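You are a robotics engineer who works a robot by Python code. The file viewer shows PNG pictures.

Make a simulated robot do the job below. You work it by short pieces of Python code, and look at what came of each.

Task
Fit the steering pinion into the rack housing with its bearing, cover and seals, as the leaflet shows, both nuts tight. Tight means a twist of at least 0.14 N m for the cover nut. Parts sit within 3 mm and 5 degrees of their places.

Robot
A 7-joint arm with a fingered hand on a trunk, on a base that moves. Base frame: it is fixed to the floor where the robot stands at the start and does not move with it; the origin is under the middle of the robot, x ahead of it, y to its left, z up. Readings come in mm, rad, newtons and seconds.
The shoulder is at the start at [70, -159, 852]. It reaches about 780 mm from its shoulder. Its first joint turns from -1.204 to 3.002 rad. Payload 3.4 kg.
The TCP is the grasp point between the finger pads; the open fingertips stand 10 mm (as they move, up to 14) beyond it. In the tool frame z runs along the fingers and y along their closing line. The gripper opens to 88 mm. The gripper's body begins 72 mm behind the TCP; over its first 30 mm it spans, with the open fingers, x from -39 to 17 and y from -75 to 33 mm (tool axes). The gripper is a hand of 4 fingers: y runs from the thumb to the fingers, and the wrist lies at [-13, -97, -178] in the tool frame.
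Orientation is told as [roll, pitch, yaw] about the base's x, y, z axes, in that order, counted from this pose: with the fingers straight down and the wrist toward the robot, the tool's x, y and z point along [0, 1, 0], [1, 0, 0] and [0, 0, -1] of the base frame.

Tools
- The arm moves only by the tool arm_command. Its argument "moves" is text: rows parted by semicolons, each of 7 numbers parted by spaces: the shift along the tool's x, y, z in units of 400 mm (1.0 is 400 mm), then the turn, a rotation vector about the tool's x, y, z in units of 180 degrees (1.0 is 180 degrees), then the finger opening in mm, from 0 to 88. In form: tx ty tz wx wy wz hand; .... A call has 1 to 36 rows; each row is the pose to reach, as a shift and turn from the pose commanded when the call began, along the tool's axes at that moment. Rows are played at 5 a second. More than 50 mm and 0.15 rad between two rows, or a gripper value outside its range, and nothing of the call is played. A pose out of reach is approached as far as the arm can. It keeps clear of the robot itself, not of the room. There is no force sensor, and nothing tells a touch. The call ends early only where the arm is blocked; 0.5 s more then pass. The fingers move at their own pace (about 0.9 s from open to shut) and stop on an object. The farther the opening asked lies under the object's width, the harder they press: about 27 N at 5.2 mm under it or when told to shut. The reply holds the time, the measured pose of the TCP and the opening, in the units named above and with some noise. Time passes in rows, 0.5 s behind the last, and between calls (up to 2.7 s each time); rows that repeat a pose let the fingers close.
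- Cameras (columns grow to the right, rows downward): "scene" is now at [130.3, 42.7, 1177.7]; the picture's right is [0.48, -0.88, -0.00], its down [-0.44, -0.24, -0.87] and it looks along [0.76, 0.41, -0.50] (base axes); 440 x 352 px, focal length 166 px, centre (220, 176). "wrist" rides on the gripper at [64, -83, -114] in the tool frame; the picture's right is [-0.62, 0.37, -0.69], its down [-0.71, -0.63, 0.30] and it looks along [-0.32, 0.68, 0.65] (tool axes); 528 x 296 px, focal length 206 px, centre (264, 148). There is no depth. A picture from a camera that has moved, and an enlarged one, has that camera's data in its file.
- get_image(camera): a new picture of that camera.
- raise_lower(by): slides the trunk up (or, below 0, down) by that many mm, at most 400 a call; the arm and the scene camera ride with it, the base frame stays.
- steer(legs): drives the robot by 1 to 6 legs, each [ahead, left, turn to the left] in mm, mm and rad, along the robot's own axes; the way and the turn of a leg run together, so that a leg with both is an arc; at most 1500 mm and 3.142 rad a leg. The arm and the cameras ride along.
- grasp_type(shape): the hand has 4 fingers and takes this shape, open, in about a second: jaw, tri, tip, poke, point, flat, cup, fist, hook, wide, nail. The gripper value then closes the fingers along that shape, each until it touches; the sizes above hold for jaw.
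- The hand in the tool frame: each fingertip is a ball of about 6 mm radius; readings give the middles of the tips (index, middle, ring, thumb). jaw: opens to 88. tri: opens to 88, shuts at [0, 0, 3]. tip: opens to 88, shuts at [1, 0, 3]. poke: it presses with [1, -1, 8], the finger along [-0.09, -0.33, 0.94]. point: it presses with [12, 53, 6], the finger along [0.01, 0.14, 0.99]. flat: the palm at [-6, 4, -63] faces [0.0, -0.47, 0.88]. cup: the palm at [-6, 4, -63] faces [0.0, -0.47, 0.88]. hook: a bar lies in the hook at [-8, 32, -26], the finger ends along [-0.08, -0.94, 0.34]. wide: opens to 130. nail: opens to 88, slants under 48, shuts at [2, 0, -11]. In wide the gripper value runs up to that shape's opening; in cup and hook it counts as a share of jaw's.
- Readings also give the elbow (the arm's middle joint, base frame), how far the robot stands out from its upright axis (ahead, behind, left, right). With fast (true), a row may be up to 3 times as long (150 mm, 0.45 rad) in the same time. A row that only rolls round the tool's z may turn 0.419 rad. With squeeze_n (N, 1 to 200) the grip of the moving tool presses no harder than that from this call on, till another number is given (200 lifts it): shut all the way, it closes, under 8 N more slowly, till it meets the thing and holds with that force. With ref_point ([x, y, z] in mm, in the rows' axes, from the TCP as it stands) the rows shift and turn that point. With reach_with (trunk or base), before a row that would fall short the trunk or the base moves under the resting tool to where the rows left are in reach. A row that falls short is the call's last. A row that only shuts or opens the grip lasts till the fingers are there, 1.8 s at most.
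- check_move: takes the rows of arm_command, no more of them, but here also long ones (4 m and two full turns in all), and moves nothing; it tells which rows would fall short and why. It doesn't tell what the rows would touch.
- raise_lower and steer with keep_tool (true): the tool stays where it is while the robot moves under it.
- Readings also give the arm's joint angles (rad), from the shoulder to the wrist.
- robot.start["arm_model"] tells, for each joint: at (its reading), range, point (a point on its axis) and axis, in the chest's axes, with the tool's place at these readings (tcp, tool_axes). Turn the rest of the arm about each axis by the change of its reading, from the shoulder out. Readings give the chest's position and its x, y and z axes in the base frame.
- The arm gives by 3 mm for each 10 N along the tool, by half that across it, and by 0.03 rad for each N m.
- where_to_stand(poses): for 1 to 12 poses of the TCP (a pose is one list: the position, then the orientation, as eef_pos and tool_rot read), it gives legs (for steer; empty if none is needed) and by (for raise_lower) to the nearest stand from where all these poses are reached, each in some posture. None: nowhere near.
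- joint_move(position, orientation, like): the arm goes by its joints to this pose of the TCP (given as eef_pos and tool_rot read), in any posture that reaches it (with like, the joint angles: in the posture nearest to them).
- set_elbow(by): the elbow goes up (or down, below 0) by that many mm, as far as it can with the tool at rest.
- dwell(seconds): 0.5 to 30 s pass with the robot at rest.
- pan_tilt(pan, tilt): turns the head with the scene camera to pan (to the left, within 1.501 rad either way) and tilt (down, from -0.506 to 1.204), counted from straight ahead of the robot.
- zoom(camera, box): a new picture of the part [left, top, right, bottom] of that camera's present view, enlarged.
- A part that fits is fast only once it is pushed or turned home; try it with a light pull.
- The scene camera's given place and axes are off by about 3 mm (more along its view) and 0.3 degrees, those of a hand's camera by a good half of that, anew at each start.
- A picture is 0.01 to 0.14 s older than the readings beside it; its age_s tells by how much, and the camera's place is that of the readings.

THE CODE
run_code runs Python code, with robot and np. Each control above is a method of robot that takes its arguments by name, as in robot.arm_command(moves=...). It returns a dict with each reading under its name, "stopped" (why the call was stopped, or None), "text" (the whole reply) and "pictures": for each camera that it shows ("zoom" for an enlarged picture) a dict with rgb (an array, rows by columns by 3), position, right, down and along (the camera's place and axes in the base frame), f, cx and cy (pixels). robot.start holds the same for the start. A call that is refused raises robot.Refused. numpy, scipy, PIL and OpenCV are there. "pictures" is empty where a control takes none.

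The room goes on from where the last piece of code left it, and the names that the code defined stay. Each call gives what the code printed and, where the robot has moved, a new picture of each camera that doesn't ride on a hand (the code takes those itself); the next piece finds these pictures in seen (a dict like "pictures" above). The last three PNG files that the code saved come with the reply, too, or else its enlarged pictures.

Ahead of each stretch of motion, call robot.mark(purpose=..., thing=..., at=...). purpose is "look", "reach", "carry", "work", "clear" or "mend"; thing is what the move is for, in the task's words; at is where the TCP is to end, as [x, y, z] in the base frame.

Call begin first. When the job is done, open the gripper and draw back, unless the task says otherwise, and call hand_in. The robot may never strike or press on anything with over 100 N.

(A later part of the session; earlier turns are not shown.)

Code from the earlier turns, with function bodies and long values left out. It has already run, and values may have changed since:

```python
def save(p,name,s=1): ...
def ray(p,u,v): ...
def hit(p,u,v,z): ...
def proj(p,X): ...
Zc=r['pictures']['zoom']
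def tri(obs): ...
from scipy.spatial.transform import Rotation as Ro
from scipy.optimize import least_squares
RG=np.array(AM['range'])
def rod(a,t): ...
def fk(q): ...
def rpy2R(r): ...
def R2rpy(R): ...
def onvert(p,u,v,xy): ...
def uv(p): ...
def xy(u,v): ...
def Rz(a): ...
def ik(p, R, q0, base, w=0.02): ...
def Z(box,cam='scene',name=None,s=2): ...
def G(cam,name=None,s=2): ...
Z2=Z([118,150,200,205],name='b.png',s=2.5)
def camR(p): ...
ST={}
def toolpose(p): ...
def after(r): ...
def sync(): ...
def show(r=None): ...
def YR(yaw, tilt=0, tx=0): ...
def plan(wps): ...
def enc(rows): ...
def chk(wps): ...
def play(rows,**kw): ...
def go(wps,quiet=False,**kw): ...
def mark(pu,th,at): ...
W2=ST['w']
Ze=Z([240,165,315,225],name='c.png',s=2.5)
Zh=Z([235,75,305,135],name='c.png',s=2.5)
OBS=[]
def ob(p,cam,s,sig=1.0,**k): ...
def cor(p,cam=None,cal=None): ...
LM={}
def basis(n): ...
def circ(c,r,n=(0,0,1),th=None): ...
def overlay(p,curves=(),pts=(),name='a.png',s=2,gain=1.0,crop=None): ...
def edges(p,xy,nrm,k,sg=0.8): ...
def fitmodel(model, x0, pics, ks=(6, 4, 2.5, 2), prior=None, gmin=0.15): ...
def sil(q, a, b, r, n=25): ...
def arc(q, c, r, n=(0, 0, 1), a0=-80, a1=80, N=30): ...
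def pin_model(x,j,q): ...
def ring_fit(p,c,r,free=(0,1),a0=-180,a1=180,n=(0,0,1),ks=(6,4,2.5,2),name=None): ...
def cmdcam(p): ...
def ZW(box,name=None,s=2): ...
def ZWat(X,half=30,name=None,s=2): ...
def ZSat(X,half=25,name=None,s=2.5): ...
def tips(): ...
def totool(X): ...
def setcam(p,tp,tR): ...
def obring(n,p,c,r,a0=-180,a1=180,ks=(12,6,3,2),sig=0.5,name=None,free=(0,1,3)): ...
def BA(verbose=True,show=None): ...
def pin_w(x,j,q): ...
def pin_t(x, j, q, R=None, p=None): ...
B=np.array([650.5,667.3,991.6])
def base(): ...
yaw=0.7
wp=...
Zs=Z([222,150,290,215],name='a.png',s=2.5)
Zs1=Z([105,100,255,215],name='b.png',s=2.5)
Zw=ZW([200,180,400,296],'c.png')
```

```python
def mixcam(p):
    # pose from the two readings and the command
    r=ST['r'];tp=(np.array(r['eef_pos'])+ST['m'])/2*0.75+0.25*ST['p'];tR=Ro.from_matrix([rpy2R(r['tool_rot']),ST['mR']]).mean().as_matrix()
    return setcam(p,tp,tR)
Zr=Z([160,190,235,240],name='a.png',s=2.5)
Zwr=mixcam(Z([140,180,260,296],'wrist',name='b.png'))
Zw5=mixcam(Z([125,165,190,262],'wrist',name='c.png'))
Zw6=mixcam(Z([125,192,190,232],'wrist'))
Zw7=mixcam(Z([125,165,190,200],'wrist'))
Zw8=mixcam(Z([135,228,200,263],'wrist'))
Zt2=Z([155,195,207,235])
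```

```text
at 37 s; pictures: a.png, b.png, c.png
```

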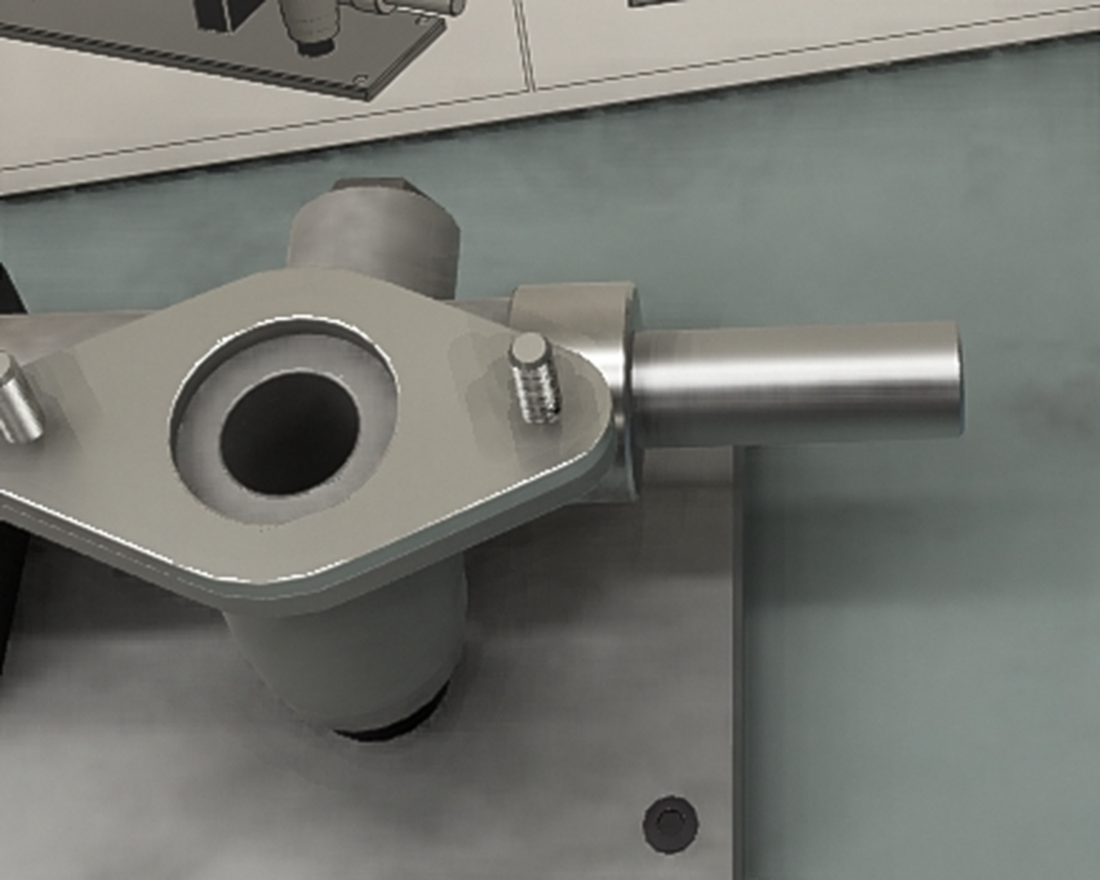

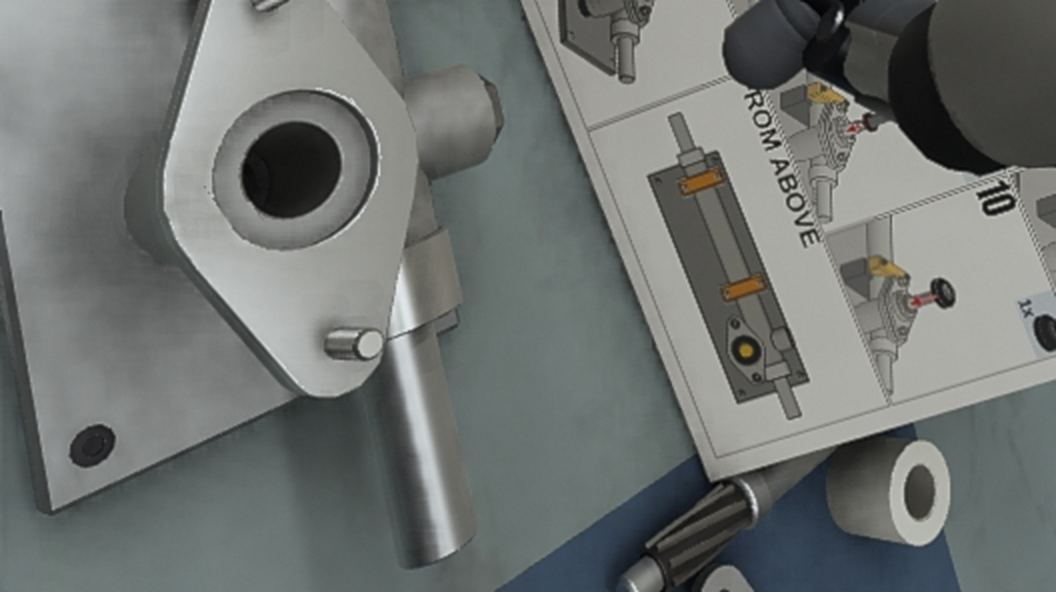

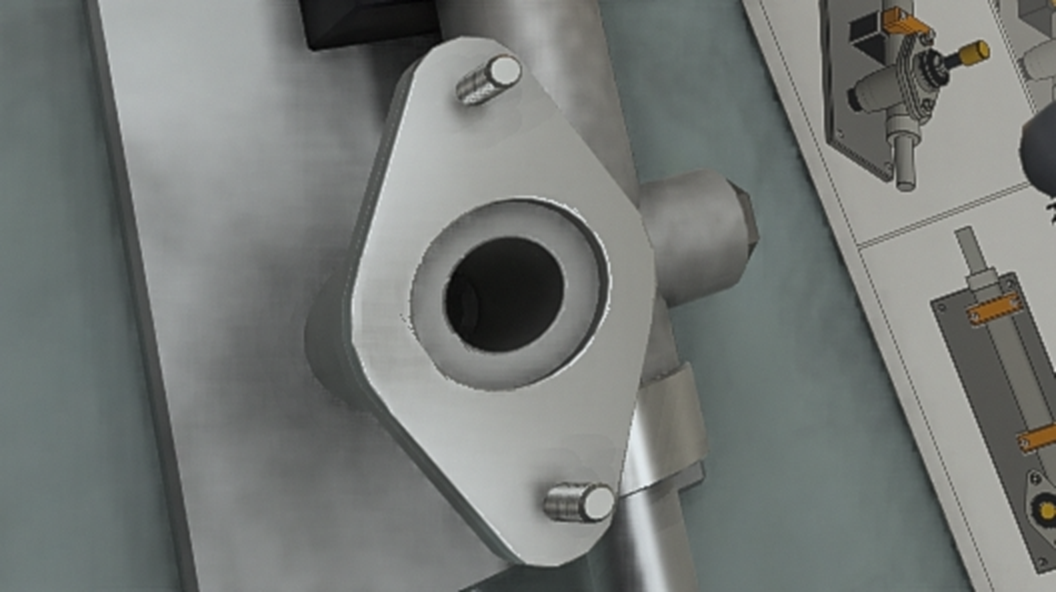

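```python
ob(Zw5,'w',2,0.6,sL=(505,70),sR=(598,502),inner=(504,294))
ob(Zr,'s',2.5,0.6,sR=(530,349),inner=(289,433),rod=(960,378),screw=(670,822))
ob(Zwr,'w',2,1,rod=(440,551),screw=(93,444),holder=(920,492))
ob(Zc,'s',2,1,rod=(775,378),screw=(601,507))
ob(Zs,'s',2.5,0.7,holder=(443,190),shim=(683,319),seal=(1010,298))
for i,o in enumerate(OBS):
    if o[2]=='w' and np.linalg.norm(o[1]['position']-Zw5['position'])<0.01: o[1].pop('tp',None)
BA(show=['sL','sR','bore','inner','rod','screw','holder','shim','ptop'])
for p in (Zw6,Zt2): print(ring_fit(p,LM['bore'],21.3,(0,1,3),110,250),ring_fit(p,LM['inner'],13,(0,1,3)))
print(tri([(cor(Zs),385/2.5,630/2.5),(cor(Zwr),627/2,584/2)]))
for yaw in (1.66,-1.48,0.087):
    for X in ([802,470,868],[690,462,885]):
        q,e1,e2,P=ik(X,YR(yaw),np.array(ST['r']['joint angles']),base());print(yaw,X,q.round(2),round(e1,1),P[3].round(),P[5].round())
```

```text
cal [-0.5808  0.3011  1.4027  0.0011  0.001   0.0029  0.1254  0.2047 -0.9824 -0.0003  0.0031  0.0002] 
sd [1.3673 1.4265 1.7784 0.002  0.0018 0.0018 1.0753 0.9769 1.3394 0.0018 0.0023 0.0017]
rms 0.42 [('holder', 'w', array([ 3.1, -0.4]))]
bore [649.8 666.3 991.2] [1.4 1.3 2.1]
holder [936.4 445.3 904.9] [1.2 1.2 1.9]
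inner [650.9 667.1 984.8] [1.4 1.2 2.5]
ptop [ 936.9  445.3 1048.6] [1.3 1.1 1.9]
rod [695.9 539.8 932.2] [1.3 1.2 1.9]
sL [ 648.8  715.4 1010.8] [1.3 1.2 2.2]
sR [ 655.1  619.2 1010.8] [1.2 1.1 1.9]
screw [620.  600.  875.5] [1.3 1.3 2. ]
shim [923.8 363.6 861.4] [1.1 1.2 1.8]
s [ 431.  548. 1400.] [0.22 0.06 0.04] [ 0.1 -0.1  0.1]
w [ 832.  496. 1231.] [ 1.63 -0.8   0.23] [-1.1 -1.2 -0.2]
s [ 130.   43. 1178.] [-0.04 -0.18 -0.03] [-0.1  0.1 -0.3]
w [ 466.   62. 1193.] [ 0.9  -0.1   0.36] [ 0.3 -1.1 -0.5]
s [ 431.  549. 1400.] [-0.16  0.03 -0.06] [-0.   0.1 -0. ]
w [ 845.  504. 1141.] [-1.13 -0.04 -0.26] [-0.2  0.9  0. ]
w [ 843.  498. 1171.] [-0.51  0.83 -0.13] [ 0.6  0.  -0.2]
w [ 543.  664. 1312.] [0.25 0.19 0.5 ] [-0.2 -0.8  0.9]
s [ 430.  548. 1400.] [0.1  0.08 0.03] [ 0.  -0.1  0.1]
(array([650.61, 666.79, 991.19,  21.01]), 0.07) (array([650.75, 666.78, 984.82,  12.88]), 0.02)
(array([650.46, 666.55, 991.19,  21.08]), 0.19) (array([650.87, 666.79, 984.82,  12.88]), 0.03)
(array([795.65303427, 468.68991568, 866.01377965]), [1.15, 1.15])
1.66 [802, 470, 868] [ 2.15  1.3   0.71  1.8  -0.87 -0.89 -1.16] 0.0 [ 611.  193. 1136.] [ 823.  375. 1046.]
1.66 [690, 462, 885] [ 2.33  1.77  0.73  2.29 -1.29 -1.11 -0.8 ] 0.0 [ 521.  143. 1062.] [ 711.  367. 1063.]
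-1.48 [802, 470, 868] [ 2.28  0.41  0.38  1.85 -1.24 -1.31  2.76] 0.0 [ 666.  391. 1253.] [ 781.  565. 1046.]
-1.48 [690, 462, 885] [ 2.59  0.11  0.24  2.3  -1.   -0.99  2.9 ] 0.0 [ 596.  447. 1325.] [ 669.  557. 1063.]
0.087 [802, 470, 868] [ 2.44  1.2   0.39  2.3  -2.31 -1.02  1.58] 0.0 [ 610.  201. 1171.] [ 707.  449. 1046.]
0.087 [690, 462, 885] [ 2.78  0.02 -0.17  2.51 -2.86 -0.12  2.99] 13.2 [ 548.  444. 1354.] [ 654.  454. 1080.]
at 37 s; pictures: none, as the robot has not moved
```

```python
def RB(a,t=np.pi/2):
    # pick pose with the pinion's top toward heading a, raised by t about the closing line
    R=YR(a+np.pi/2);return rod(R[:,1],-t)@R
print(RB(0.087).round(2))
for a in (60,75,90):
    q=np.array([2.15,1.3,.71,1.8,-.87,-.89,-1.16])
    for f,X in [(0,[780,468,872]),(.33,[775,490,960]),(.66,[750,530,1060]),(1,[700,600,1150]),(1,[650,667,1130]),(1,[650,667,1030])]:
        R=RB(np.radians(5+(a-5)*f),np.pi/2*f)
        q,e1,e2,P=ik(X,R,q,base());print(a,f,q.round(2),round(e1,1),round(e2,2),P[3].round(),P[5].round())
R=YR(1.66)
wp=[([720,560,1130],YR(1.0),30),([790,475,1000],YR(1.55),30),([800,470,925],R,30,25)]
chk(wp)
```

```text
[[-0.   -0.09  1.  ]
 [-0.    1.    0.09]
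 [-1.   -0.   -0.  ]]
60 0 [ 2.21  1.39  0.7   1.91 -0.97 -0.91 -1.08] 0.0 0.0 [ 594.  179. 1126.] [ 801.  373. 1050.]
60 0.33 [ 2.35  1.63  0.87  2.18 -1.16 -0.95 -1.32] 0.0 0.0 [ 549.  151. 1093.] [ 742.  371. 1121.]
60 0.66 [ 2.48  1.76  0.96  2.31 -0.93 -0.85 -1.81] 0.0 0.0 [ 528.  144. 1069.] [ 704.  360. 1161.]
60 1 [ 2.61  1.64  0.79  2.35 -0.2  -0.59 -2.73] 0.0 0.0 [ 550.  152. 1094.] [ 695.  398. 1163.]
60 1 [ 2.1   1.41  1.21  2.51  0.04 -0.24 -3.  ] 0.8 0.02 [ 591.  177. 1130.] [ 649.  465. 1143.]
60 1 [ 0.49  1.34  2.42  2.51 -0.43 -0.25 -3.  ] 0.0 0.0 [ 582.  178. 1041.] [ 645.  465. 1043.]
75 0 [ 2.21  1.39  0.7   1.91 -0.97 -0.91 -1.08] 0.0 0.0 [ 594.  179. 1126.] [ 801.  373. 1050.]
75 0.33 [ 2.36  1.6   0.86  2.13 -1.07 -0.98 -1.45] 0.0 0.0 [ 554.  153. 1098.] [ 752.  368. 1121.]
75 0.66 [ 2.5   1.69  0.9   2.18 -0.71 -0.96 -2.08] 0.0 0.0 [ 541.  148. 1083.] [ 734.  355. 1161.]
75 1 [ 2.26  1.48  1.06  2.14  0.06 -0.92 -3.  ] 0.0 0.0 [ 577.  167. 1125.] [ 747.  403. 1163.]
75 1 [ 1.73  1.35  1.56  2.33  0.01 -0.59 -3.  ] 0.0 0.0 [ 610.  191. 1116.] [ 697.  470. 1143.]
75 1 [ 0.61  1.25  2.38  2.31 -0.39 -0.64 -3.  ] 0.0 0.0 [ 598.  194. 1026.] [ 697.  470. 1043.]
90 0 [ 2.21  1.39  0.7   1.91 -0.97 -0.91 -1.08] 0.0 0.0 [ 594.  179. 1126.] [ 801.  373. 1050.]
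90 0.33 [ 2.36  1.57  0.85  2.09 -0.99 -1.01 -1.57] 0.0 0.0 [ 559.  156. 1104.] [ 763.  367. 1121.]
90 0.66 [ 2.44  1.59  0.91  2.06 -0.52 -1.08 -2.32] 0.0 0.0 [ 557.  155. 1105.] [ 764.  355. 1161.]
90 1 [ 1.64  1.32  1.68  1.93  0.02 -1.23 -2.97] 0.0 0.0 [ 616.  196. 1113.] [ 797.  422. 1163.]
90 1 [ 1.57  1.21  1.71  2.11 -0.02 -0.93 -2.99] 0.0 0.0 [ 639.  218. 1106.] [ 747.  489. 1143.]
90 1 [ 0.8   1.12  2.24  2.1  -0.37 -0.99 -3.  ] 0.0 0.0 [ 625.  223. 1017.] [ 747.  489. 1043.]
13 every row is in reach
fingertips at the last pose, as now bent (base frame): [[797.0, 463.0, 925.0], [806.0, 469.0, 972.0], [820.0, 468.0, 979.0], [804.0, 475.0, 925.0]]
at 37 s; pictures: scene
```

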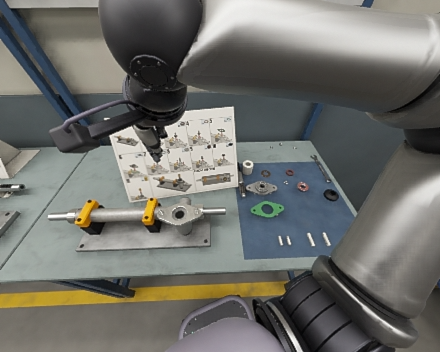

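```python
rng=np.random.default_rng(0)
def sols(X,R,b,n=25,q0=None):
    out=[]
    for i in range(n):
        q=rng.uniform(RG[:,0],RG[:,1]) if q0 is None else np.clip(q0+rng.normal(0,.6,7),RG[:,0],RG[:,1])
        q,e1,e2,P=ik(X,R,q,b)
        if e1<1 and e2<.01: out.append((min((q-RG[:,0]).min(),(RG[:,1]-q).min()),q,P[3]))
    return sorted(out,key=lambda o:-o[0])
def RAa(a,t=np.pi/2):
    R=YR(a-np.pi/2);return rod(R[:,1],t)@R
print(RAa(0).round(2))
for nm,F,As in (('B',RB,(45,60,75)),('A',RAa,(100,120,140))):
  for a in As:
    S=sols([650,667,1080],F(np.radians(a)),base())
    print(nm,a,len(S))
    for m,q,E in S[:5]: print('   ',round(m,2),q.round(2),E.round())
```

```text
[[ 0.  0.  1.]
 [ 0. -1.  0.]
 [ 1.  0. -0.]]
B 45 0
B 60 0
B 75 20
    0.18 [ 2.56  1.12  0.44  2.34 -2.49  0.71 -0.62] [ 608.  212. 1200.]
    0.18 [ 2.7   0.91  0.24  2.34 -2.24  0.86 -0.84] [ 603.  241. 1251.]
    0.18 [ 2.77  0.45  0.01  2.34  1.24 -1.26  2.06] [ 583.  337. 1328.]
    0.18 [ 2.75  0.7   0.11  2.34 -2.06  1.04 -0.98] [ 595.  281. 1292.]
    0.18 [ 2.71  0.9   0.23  2.34  0.92 -0.88  2.29] [ 602.  244. 1254.]
A 100 0
A 120 16
    0.02 [ 0.95  1.4   2.05  2.49  2.01 -0.   -2.17] [ 592.  178. 1072.]
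    0.02 [ 2.58  1.17  0.34  2.49  1.66 -0.43 -1.65] [ 603.  202. 1188.]
    0.02 [ 1.42  1.42  1.57  2.49  1.59 -0.07 -1.72] [ 595.  178. 1092.]
    0.02 [ 1.12  1.41  1.88  2.49  1.58 -0.03 -1.73] [ 593.  178. 1080.]
    0.02 [ 0.8   1.39  2.21  2.49  1.56  0.03 -1.73] [ 590.  178. 1064.]
A 140 15
    0.3 [ 2.33  1.1   0.58  2.22 -2.38  0.62  2.38] [ 630.  226. 1183.]
    0.3 [ 2.55  0.81  0.26  2.22  1.12 -0.87 -1.03] [ 626.  271. 1251.]
    0.29 [ 2.28  1.13  0.64  2.22  0.7  -0.6  -0.72] [ 630.  222. 1174.]
    0.29 [ 1.93  1.24  1.05  2.22  0.38 -0.51 -0.44] [ 628.  208. 1129.]
    0.29 [ 1.78  1.27  1.21  2.22  0.27 -0.5  -0.35] [ 627.  206. 1116.]
at 37 s; pictures: none, as the robot has not moved
```

```python
from scipy.spatial.transform import Slerp
def ikm(p,R,q0,b,wl=0.004):
    Rb=Rz(b[2]);pc=Rb.T@(np.array(p)-[b[0],b[1],b[3]]);Rc=Rb.T@R;mid=RG.mean(1);hw=(RG[:,1]-RG[:,0])/2
    def f(q):
        t,Rr,_=fk(q);return np.r_[(t-pc)/100,Ro.from_matrix(Rr@Rc.T).as_rotvec(),0.003*(q-q0),wl*((q-mid)/hw)**6]
    s=least_squares(f,np.clip(q0,RG[:,0]+1e-3,RG[:,1]-1e-3),bounds=(RG[:,0],RG[:,1]),max_nfev=40)
    t,Rr,P=fk(s.x)
    return s.x,np.linalg.norm(t-pc),np.linalg.norm(Ro.from_matrix(Rr@Rc.T).as_rotvec()),(Rb@P.T).T+[b[0],b[1],b[3]]
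def simpath(keys,q,b,n=5,pr=False):
    worst=0;mm=9;jump=0
    q,_,_,_=ikm(keys[0][0],keys[0][1],q,b)
    for (p0,R0),(p1,R1) in zip(keys[:-1],keys[1:]):
        sl=Slerp([0,1],Ro.from_matrix([R0,R1]))
        for f in np.linspace(0,1,n+1)[1:]:
            qn,e1,e2,P=ikm(np.array(p0)*(1-f)+np.array(p1)*f,sl(f).as_matrix(),q,b);jump=max(jump,np.abs(qn-q).max());q=qn
            worst=max(worst,e1+100*e2);mm=min(mm,(q-RG[:,0]).min(),(RG[:,1]-q).min())
        if pr: print('    ',q.round(2),P[3].round())
    return round(worst,1),round(mm,2),round(jump,2),q.round(2),P[3].round()
b0=base()
for db,dl in ((0,0),(-100,0),(-100,-80),(-160,0)):
    b=(b0[0]+db*np.cos(b0[2])-dl*np.sin(b0[2]),b0[1]+db*np.sin(b0[2])+dl*np.cos(b0[2]),b0[2],b0[3])
    for a in (35,55,75):
        keys=[([780,468,872],RB(.087,0)),([760,520,1060],RB(np.radians(5+(a-5)*.66),1.0)),([690,600,1150],RB(np.radians(a))),([650,667,1140],RB(np.radians(a))),([650,667,1035],RB(np.radians(a)))]
        print(db,dl,'B',a,simpath(keys,np.array([2.15,1.3,.71,1.8,-.87,-.89,-1.16]),b))
    for a in (70,100,130):
        keys=[([780,468,872],RAa(.087,0)),([780,500,1060],RAa(np.radians(5+(a-5)*.5),0.6)),([690,600,1150],RAa(np.radians(a))),([650,667,1140],RAa(np.radians(a))),([650,667,1055],RAa(np.radians(a)))]
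        print(db,dl,'A',a,simpath(keys,np.array([2.28,.41,.38,1.85,-1.24,-1.31,2.76]),b))
```

```text
0 0 B 35 (np.float64(56.6), np.float64(0.0), np.float64(1.26), array([ 0.26,  1.2 ,  2.57,  2.51, -0.59, -0.11, -3.  ]), array([573., 188., 997.]))
0 0 B 55 (np.float64(14.9), np.float64(0.0), np.float64(0.49), array([ 0.47,  1.33,  2.45,  2.51, -0.43, -0.22, -3.  ]), array([ 582.,  179., 1037.]))
0 0 B 75 (np.float64(0.0), np.float64(0.02), np.float64(0.25), array([ 0.62,  1.25,  2.38,  2.32, -0.4 , -0.64, -2.98]), array([ 599.,  194., 1028.]))
0 0 A 70 (np.float64(103.0), np.float64(0.0), np.float64(0.76), array([ 1.6 ,  0.54,  1.81,  2.51, -2.4 , -2.01,  3.  ]), array([ 709.,  388., 1117.]))
0 0 A 100 (np.float64(40.2), np.float64(0.0), np.float64(1.17), array([ 0.33,  1.25,  2.57,  2.51, -2.86, -0.15,  2.48]), array([ 578.,  185., 1012.]))
0 0 A 130 (np.float64(0.0), np.float64(0.04), np.float64(0.68), array([ 1.56,  1.35,  1.34,  2.34,  0.44, -0.29, -0.63]), array([ 611.,  191., 1096.]))
-100 0 B 35 (np.float64(0.0), np.float64(0.08), np.float64(0.42), array([ 0.57,  0.97,  2.41,  2.41, -2.7 , -0.41, -0.88]), array([522., 206., 968.]))
-100 0 B 55 (np.float64(0.0), np.float64(0.25), np.float64(0.28), array([ 0.81,  1.11,  2.23,  2.19, -0.77, -0.3 , -2.64]), array([ 534.,  189., 1014.]))
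-100 0 B 75 (np.float64(0.0), np.float64(0.14), np.float64(0.24), array([ 0.84,  0.96,  2.3 ,  1.9 , -0.54, -0.84, -2.86]), array([551., 220., 998.]))
-100 0 A 70 (np.float64(34.2), np.float64(0.0), np.float64(0.94), array([ 1.51,  0.92,  1.63,  2.5 , -2.86, -1.36,  3.  ]), array([ 590.,  248., 1094.]))
-100 0 A 100 (np.float64(0.0), np.float64(0.05), np.float64(0.59), array([ 0.49,  0.96,  2.51,  2.33, -2.78, -0.44,  2.3 ]), array([514., 202., 961.]))
-100 0 A 130 (np.float64(0.0), np.float64(0.41), np.float64(0.57), array([ 1.37,  1.1 ,  1.61,  1.93,  0.09, -0.41, -0.24]), array([ 564.,  205., 1074.]))
-100 -80 B 35 (np.float64(0.0), np.float64(0.07), np.float64(0.28), array([ 0.53,  0.52,  2.39,  2.33, -2.79, -0.69, -1.11]), array([546., 235., 895.]))
-100 -80 B 55 (np.float64(0.0), np.float64(0.32), np.float64(0.21), array([ 1.42,  0.92,  1.54,  2.17, -1.33,  0.08, -1.97]), array([ 618.,  173., 1074.]))
-100 -80 B 75 (np.float64(0.0), np.float64(0.3), np.float64(0.26), array([ 0.91,  0.75,  2.2 ,  1.9 , -0.76, -0.68, -2.71]), array([602., 201., 981.]))
-100 -80 A 70 (np.float64(36.2), np.float64(0.0), np.float64(0.38), array([ 1.53,  0.57,  1.62,  2.34, -2.86, -1.56,  3.  ]), array([ 646.,  271., 1095.]))
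-100 -80 A 100 (np.float64(0.0), np.float64(0.0), np.float64(0.52), array([ 0.48,  0.53,  2.48,  2.28, -2.86, -0.7 ,  2.06]), array([539., 227., 892.]))
-100 -80 A 130 (np.float64(0.0), np.float64(0.36), np.float64(0.66), array([ 1.24,  0.87,  1.78,  1.93, -0.33, -0.21,  0.11]), array([ 618.,  184., 1042.]))
-160 0 B 35 (np.float64(0.0), np.float64(0.32), np.float64(0.25), array([ 2.1 ,  0.85,  0.77,  2.17, -0.95,  0.57, -2.04]), array([ 523.,  229., 1186.]))
-160 0 B 55 (np.float64(0.0), np.float64(0.32), np.float64(0.22), array([ 0.89,  0.95,  2.22,  1.94, -0.76, -0.43, -2.67]), array([ 502.,  204., 1002.]))
-160 0 B 75 (np.float64(0.0), np.float64(0.14), np.float64(0.22), array([ 0.94,  0.79,  2.28,  1.6 , -0.59, -0.98, -2.87]), array([519., 244., 993.]))
-160 0 A 70 (np.float64(32.2), np.float64(0.0), np.float64(0.95), array([ 1.56,  0.88,  1.57,  2.28, -2.86, -1.19,  3.  ]), array([ 540.,  238., 1101.]))
-160 0 A 100 (np.float64(0.0), np.float64(0.19), np.float64(0.43), array([ 0.71,  0.89,  2.37,  2.09, -2.63, -0.36,  2.18]), array([487., 208., 970.]))
-160 0 A 130 (np.float64(0.0), np.float64(0.45), np.float64(0.5), array([ 1.38,  0.93,  1.63,  1.64,  0.02, -0.53, -0.16]), array([ 531.,  223., 1069.]))
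at 37 s; pictures: none, as the robot has not moved
```

```python
def sync():
    r=ST['r'];ST['p']=(np.array(r['eef_pos'])+ST['m'])/2;ST['R']=Ro.from_matrix([rpy2R(r['tool_rot']),ST['mR']]).mean().as_matrix()
mark('mend','steering pinion',[802,470,868])
r=robot.steer(legs=[[-110,0,0]]);after(r);sync();show(r);print(r['robot x, y, heading'])
R=YR(1.658)
wp=[([660,570,1140],YR(1.05),30),([770,485,1010],YR(1.55),30),([798,470,915],R,30,28)]
chk(wp)
```

```text
t 38.7 stop None eef [551.2, 628.7, 1197.5] [-0.004, -0.001, 0.695] cam-derived [ 550.9  628.5 1199.1] [-0.0059 -0.0028  0.6947] 
 cmd [ 551.   628.6 1198.3] [-0.0049 -0.0019  0.6948] w 0.0 [[3.2, -6.7, -0.4], [-7.4, -2.0, -48.3], [-19.7, -3.2, -54.7], [-4.9, 4.4, -0.5]] 
 q [2.698, 0.648, 1.323, 1.955, -1.119, -1.318, 0.976] elbow [487.2, 271.4, 1316.6] chest z 1102.6
[204.3, 487.1, 0.385]
13 every row is in reach
fingertips at the last pose, as now bent (base frame): [[795.0, 463.0, 915.0], [805.0, 469.0, 962.0], [819.0, 468.0, 969.0], [802.0, 474.0, 915.0]]
at 39 s; pictures: scene
```

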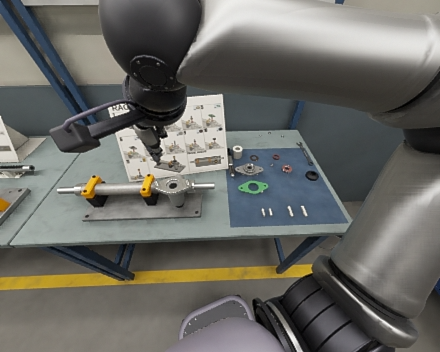

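```python
go(wp)
Zw=ZWat([815,471,872],42,'a.png');Zs=ZSat([830,470,880],20,'b.png')
Zw=mixcam(Zw)
```

```text
t 42.1 stop None eef [797.4, 471.0, 913.0] [0.002, -0.003, 1.654] cam-derived [797.1 469.9 914.7] [ 0.0008 -0.0011  1.6534] 
 cmd [798. 470. 915.] [0.    0.    1.658] w 30.4 [[-0.3, 19.5, 2.9], [-6.8, -2.0, -39.2], [-21.1, -5.9, -47.3], [-0.6, -21.7, 1.8]] 
 q [1.785, 1.012, 1.215, 1.311, -0.817, -1.126, -1.182] elbow [569.9, 224.8, 1130.2] chest z 1102.7
at 42 s; pictures: scene, a.png, b.png
```

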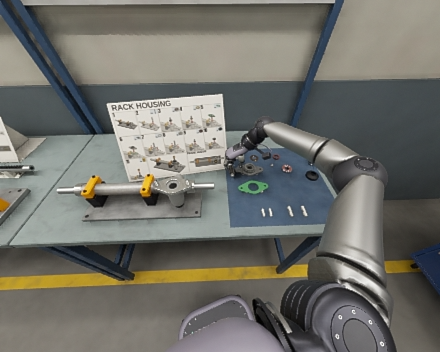

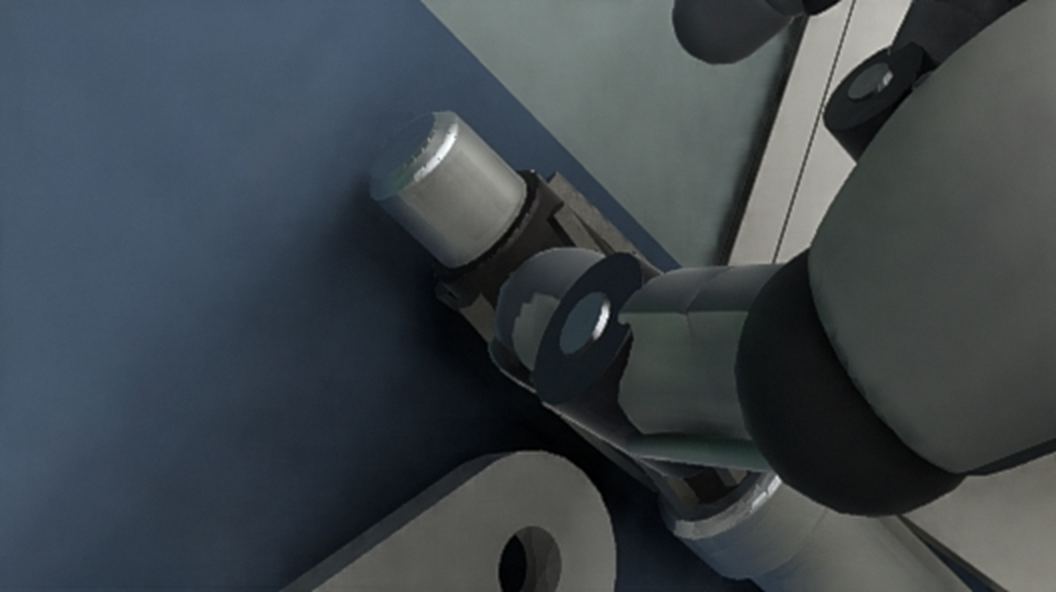

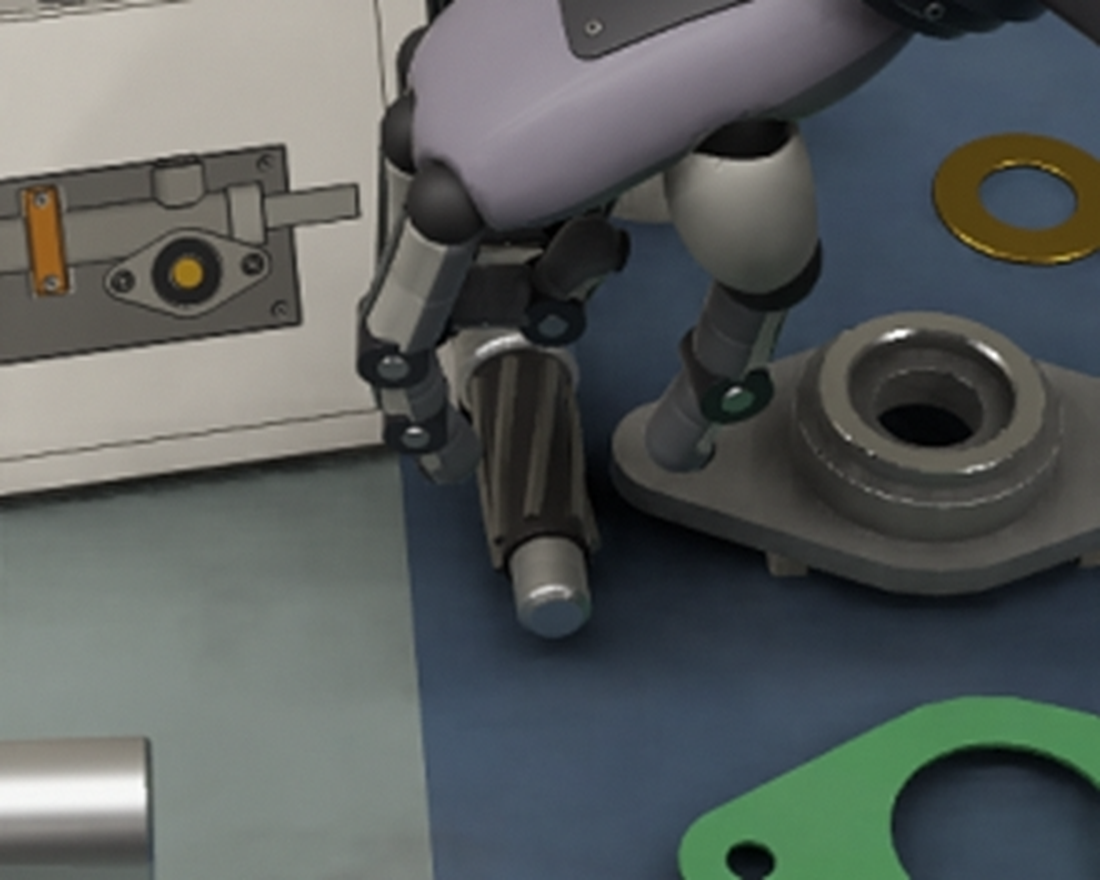

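```python
pe,e=tri([(cor(Zs),553/2.5,617/2.5),(cor(Zw),407/2,156/2)]);print(pe,e,totool(pe))
print(tri([(cor(Zs),550/2.5,556/2.5),(cor(Zw),482/2,218/2)]))
print(hit(cor(Zw),530/2,566/2,LM['covL'][2]),LM['covL'])
print(proj(cor(Zs),tips())*2.5)
for nm,(u,v) in dict(idxDIP=(414,436),idxPIP=(392,368),thIP=(737,399),idxtip=(450,458),thtip=(678,440),midDIP=(552,324)).items():
    o,d=ray(cor(Zs),u/2.5,v/2.5);n=ST['R'][:,0];x0={'idxtip':0,'thtip':0,'midDIP':0}.get(nm,7)
    s=((ST['p']+x0*n-o)@n)/(d@n);print(nm,totool(o+s*d).round(1))
```

```text
[788.57363159 469.86454032 874.86438388] [0.08, 0.08] [ 9.40234742  0.68602756 40.13561612]
(array([800.37899149, 470.11292213, 878.36035747]), [0.45, 0.45])
[832.59298519 445.65013858 874.92731179] [834.35703859 444.17691013 874.92731179]
[[456.11978446 448.62995502]
 [582.36491458 251.93156631]
 [597.83631196 162.22518199]
 [679.29723247 433.45302197]]
idxDIP [ 7.  28.2 -8.6]
idxPIP [  7.   32.5 -26.2]
thIP [  7.  -29.8 -14.5]
idxtip [-0.  20.6  5. ]
thtip [  0.  -21.5   2.9]
midDIP [ -0.    3.5 -28.4]
at 42 s; pictures: none, as the robot has not moved
```

```python
g=np.array([796.0,470.5,876.5])
go([(g+[0,0,12],None,28,14),(g,None,28,6),(g,None,28),(g,None,0)],squeeze_n=14)
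Zw=ZWat(g,35,'a.png')
if ST['r']['gripper_width']>8:
    go([(g+[-6,-0.5,9],None,0,5),(g+[-70,-5,12],None,0,13),(g+[-125,-3,10],None,0,14),(g+[-135,-2.5,1],None,0,7)])
Zw=ZWat(ST['p'],35,'b.png');Zs=ZSat([760,470,880],30,'c.png')
```

```text
t 44.8 stop None eef [795.8, 472.3, 874.7] [0.004, -0.003, 1.652] cam-derived [795.  472.8 875.5] [ 0.0022 -0.0037  1.6525] 
 cmd [796.  470.5 876.5] [0.    0.    1.658] w 7.4 [[2.5, 9.6, 4.2], [-6.5, -3.3, -45.8], [-21.1, -6.3, -51.5], [1.4, -10.1, 1.8]] 
 q [1.714, 1.0, 1.19, 1.306, -0.801, -1.049, -1.234] elbow [572.4, 226.8, 1116.3] chest z 1102.7
at 45 s; pictures: scene, a.png, b.png, c.png
```

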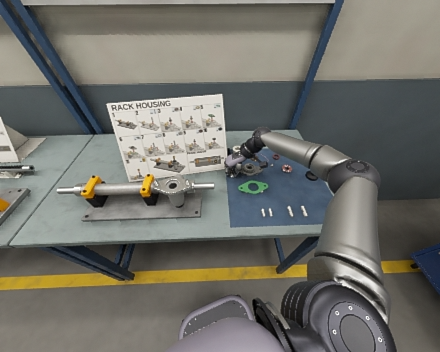

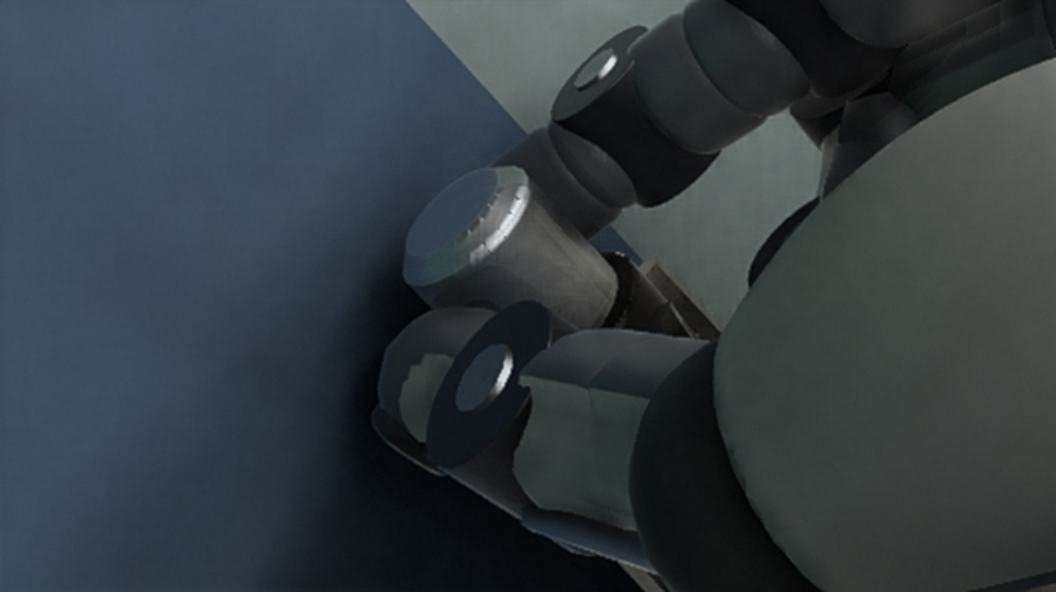

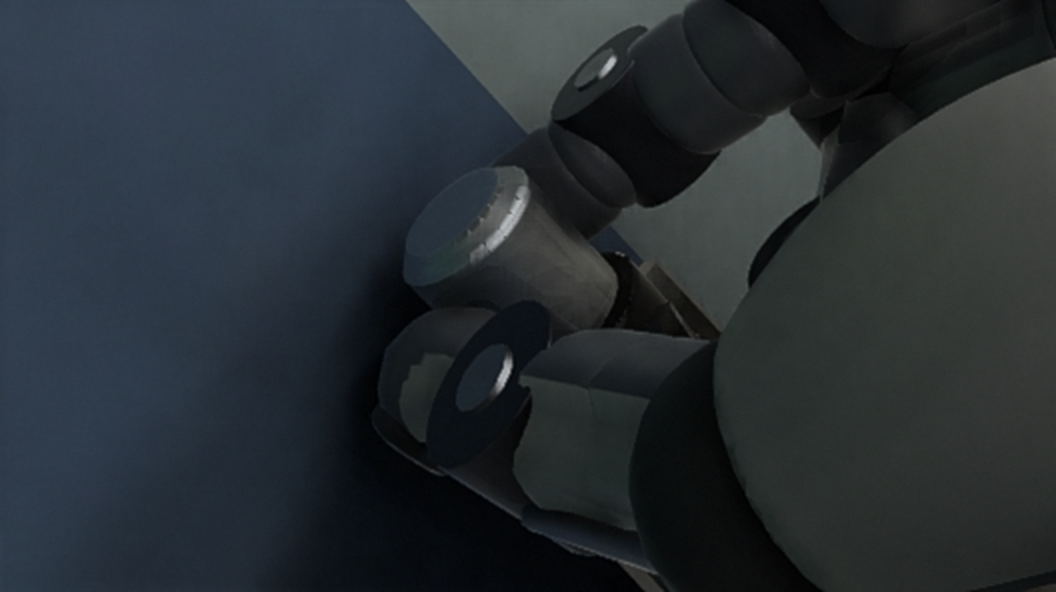

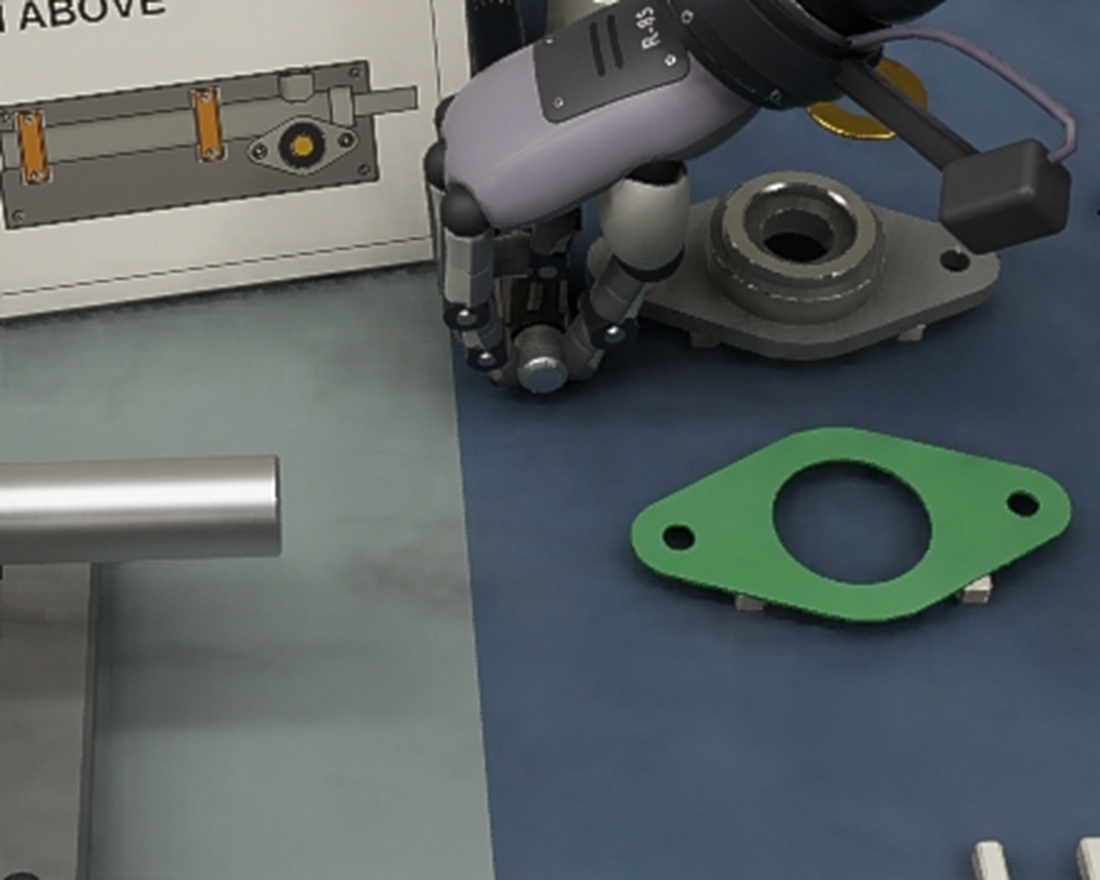

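```python
go([(g+[-6,-0.5,8],None,0,5),(g+[-70,-5,11],None,0,13),(g+[-125,-3,9],None,0,14),(g+[-135,-2.5,1],None,0,7)])
Zw=ZWat(ST['p'],35,'b.png');Zs=ZSat([760,470,880],30,'c.png')
```

```text
t 48.1 stop None eef [662.6, 466.1, 878.2] [0.002, -0.002, 1.66] cam-derived [662.5 467.2 877.9] [ 0.0011 -0.0028  1.662 ] 
 cmd [661.  468.  877.5] [0.    0.    1.658] w 7.9 [[1.2, 9.3, 3.2], [-7.7, -2.2, -48.8], [-21.0, -4.1, -56.0], [-0.4, -10.5, 2.1]] 
 q [1.878, 1.375, 1.087, 2.007, -1.105, -0.906, -0.871] elbow [502.6, 146.8, 1109.5] chest z 1099.9
at 48 s; pictures: scene, b.png, c.png
```

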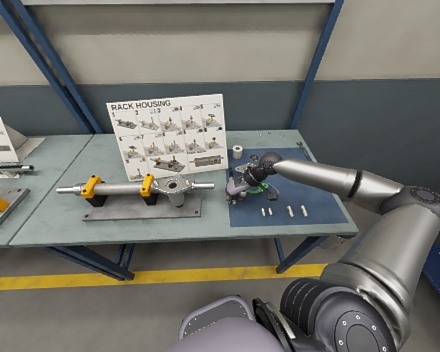

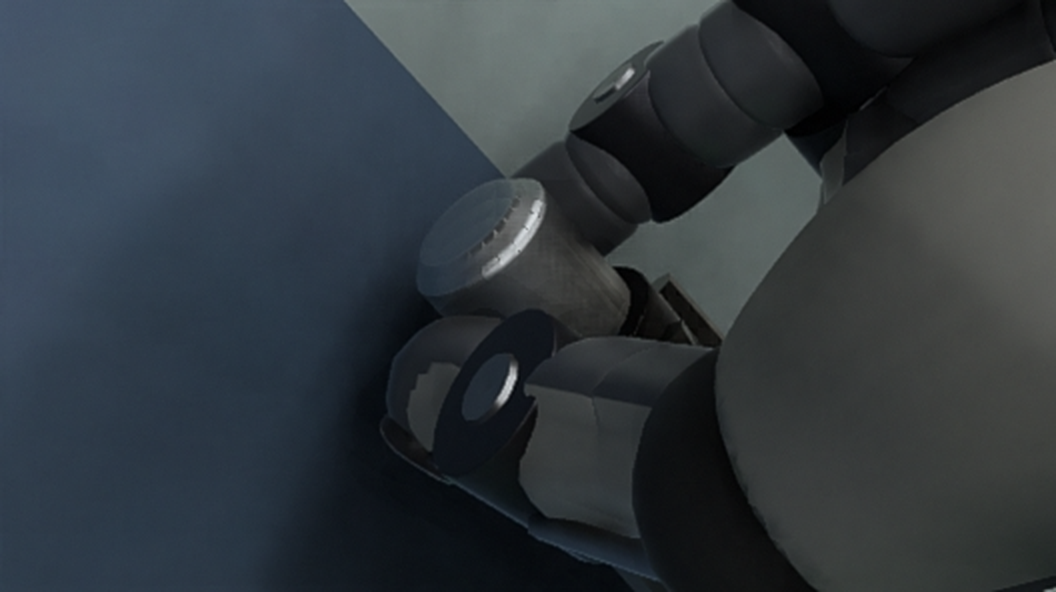

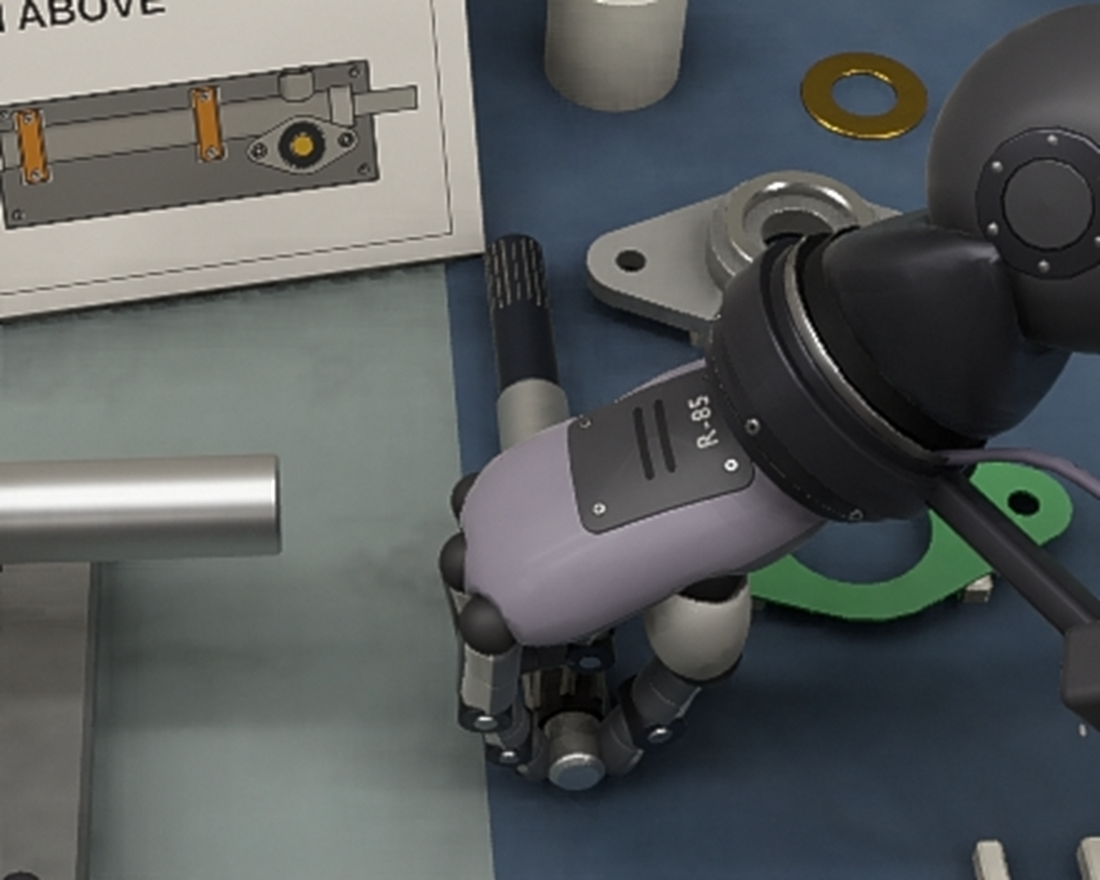

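```python
p=ST['p'].copy();R=YR(np.pi/2+0.04)
mark('reach','steering pinion',[760,472,872])
go([(p+[0,0,-2],None,0),(None,None,26),(p+[0,0,20],None,30,12),(p+[40,2,42],R,40,25),([759,472,918],R,50,30)])
r=robot.grasp_type(shape='tri');after(r);ST['o']=r['gripper_width'];show(r)
Zw=mixcam(Z([90,100,330,296],'wrist',name='a.png'));Zs=ZSat([750,470,880],28,'b.png')
```

```text
t 50.9 stop None eef [759.8, 472.8, 919.4] [0.002, 0.002, 1.611] cam-derived [758.9 471.6 919.1] [0.0008 0.0021 1.6108] 
 cmd [759. 472. 918.] [0.     0.     1.6108] w 50.2 [[-0.6, 30.5, 2.8], [-6.6, -2.4, -40.3], [-21.4, -6.1, -47.4], [0.4, -31.8, 2.9]] 
 q [1.868, 1.134, 1.173, 1.564, -0.908, -1.047, -1.011] elbow [550.8, 193.7, 1130.5] chest z 1100.0
t 51.8 stop None eef [759.6, 472.9, 919.5] [0.001, 0.004, 1.609] cam-derived [758.8 471.9 919. ] [-0.0011  0.0031  1.6089] 
 cmd [759. 472. 918.] [0.     0.     1.6108] w 79.5 [[7.5, 48.6, 2.2], [-8.3, 43.7, 3.5], [-21.4, -6.1, -47.4], [0.3, -50.2, 1.3]] 
 q [1.869, 1.134, 1.171, 1.569, -0.913, -1.044, -1.005] elbow [548.8, 194.3, 1131.9] chest z 1100.0
at 52 s; pictures: scene, a.png, b.png
```

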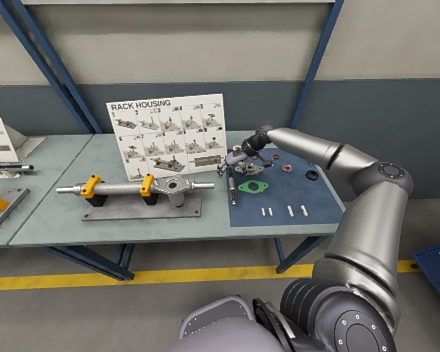

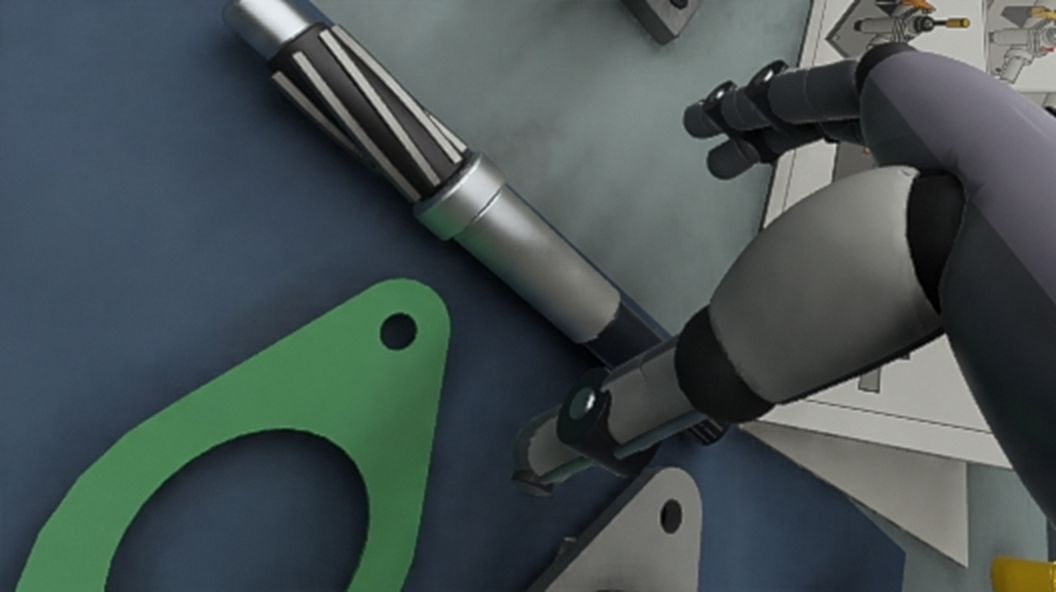

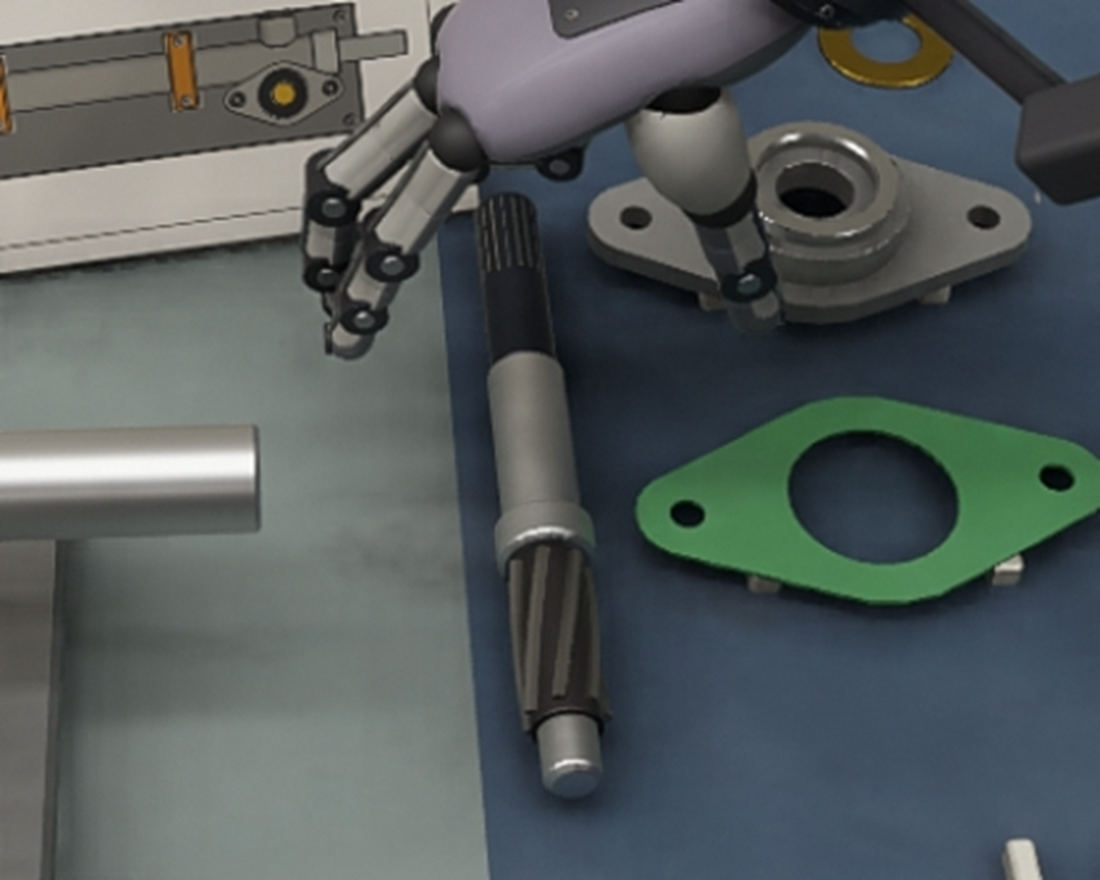

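```python
def pin_l(x,j,q):
    ax=np.array([np.cos(x[3]),np.sin(x[3]),x[4]]);ax/=np.linalg.norm(ax) # toward the top
    A=lambda d:np.array(x[:3])+ax*(62-d)   # x[:3] = the journal's upper end
    L=sil(q,A(66),A(108),x[5])+sil(q,A(178),A(184),7)+[arc(q,A(62),x[5],ax,-70,70)] if False else sil(q,A(66),A(108),x[5])+sil(q,A(178),A(184),7)
    L+=sil(q,A(48 if j==0 else 5),A(56),x[6])
    L+=[arc(q,A(62),x[5],ax,-70,70)]
    return L
def basis(n):
    n=np.array(n,float);n/=np.linalg.norm(n);e=np.array([1.,0,0]) if abs(n[0])<.9 else np.array([0,1.,0]);a=e-n*(n@e);a/=np.linalg.norm(a);return a,np.cross(n,a),n
j0=hit(cor(Zs),525/2.5,375/2.5,871);p0=hit(cor(Zs),572/2.5,779/2.5,875);print(j0,p0)
xl,e=fitmodel(pin_l,[*j0,np.arctan2(*(j0-p0)[[1,0]]),-0.033,10,8.6],[Zw,Zs],ks=(8,5,3,2),prior=[10,10,3,.1,.01,1,1]);print(xl.round(3),e)
overlay(Zw,pin_l(xl,0,cor(Zw)),name='a.png',gain=1.4);overlay(Zs,pin_l(xl,1,cor(Zs)),name='b.png',s=2.5,gain=1.4)
ax=np.array([np.cos(xl[3]),np.sin(xl[3]),xl[4]])
for n,(u,v) in dict(collartop=(545,523),collarbot=(546,555),gearend=(567,726),end=(572,779),top=(505,208)).items():
    o,d=ray(cor(Zs),u/2.5,v/2.5);A_=np.c_[ax,-d];s=np.linalg.lstsq(A_,o-xl[:3],rcond=None)[0];print(n,round(62-s[0],1))
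gp=xl[:3]+ax*(62-81);print(gp,totool(gp))
a0=xl[3];af=np.radians(58)
def Bpath(g):
    return [(g+[0,0,14],RB(a0,0),0,7),(g+[-3,5,70],RB(a0+.1,0.3),0,14,.07),([735,505,1020],RB(a0+.4,.85),0,20,.09),([705,560,1130],RB(a0+.75,1.4),0,22,.09),([670,635,1150],RB(af),0,22,.08),([651,667,1145],RB(af),0,15)]
chk([(gp,RB(a0,0),30)]+Bpath(gp)+[([651,667,1025],None,0)])
```

```text
[779.13743455 475.31478349 871.        ] [653.4966367  466.66457777 875.        ]
[776.777 475.341 872.894   0.069  -0.042   9.793   8.191] 0.24055976294359677
collartop 111.6
collarbot 121.7
gearend 172.8
end 187.5
top -2.4
[757.82262924 474.02347385 873.68783316] [ 1.09551162  2.06893756 44.31216684]
34 every row is in reach
fingertips at the last pose, as now bent (base frame): [[610.0, 695.0, 1017.0], [610.0, 696.0, 1031.0], [631.0, 624.0, 1045.0], [693.0, 641.0, 1024.0]]
at 54 s; pictures: scene, a.png, b.png
```

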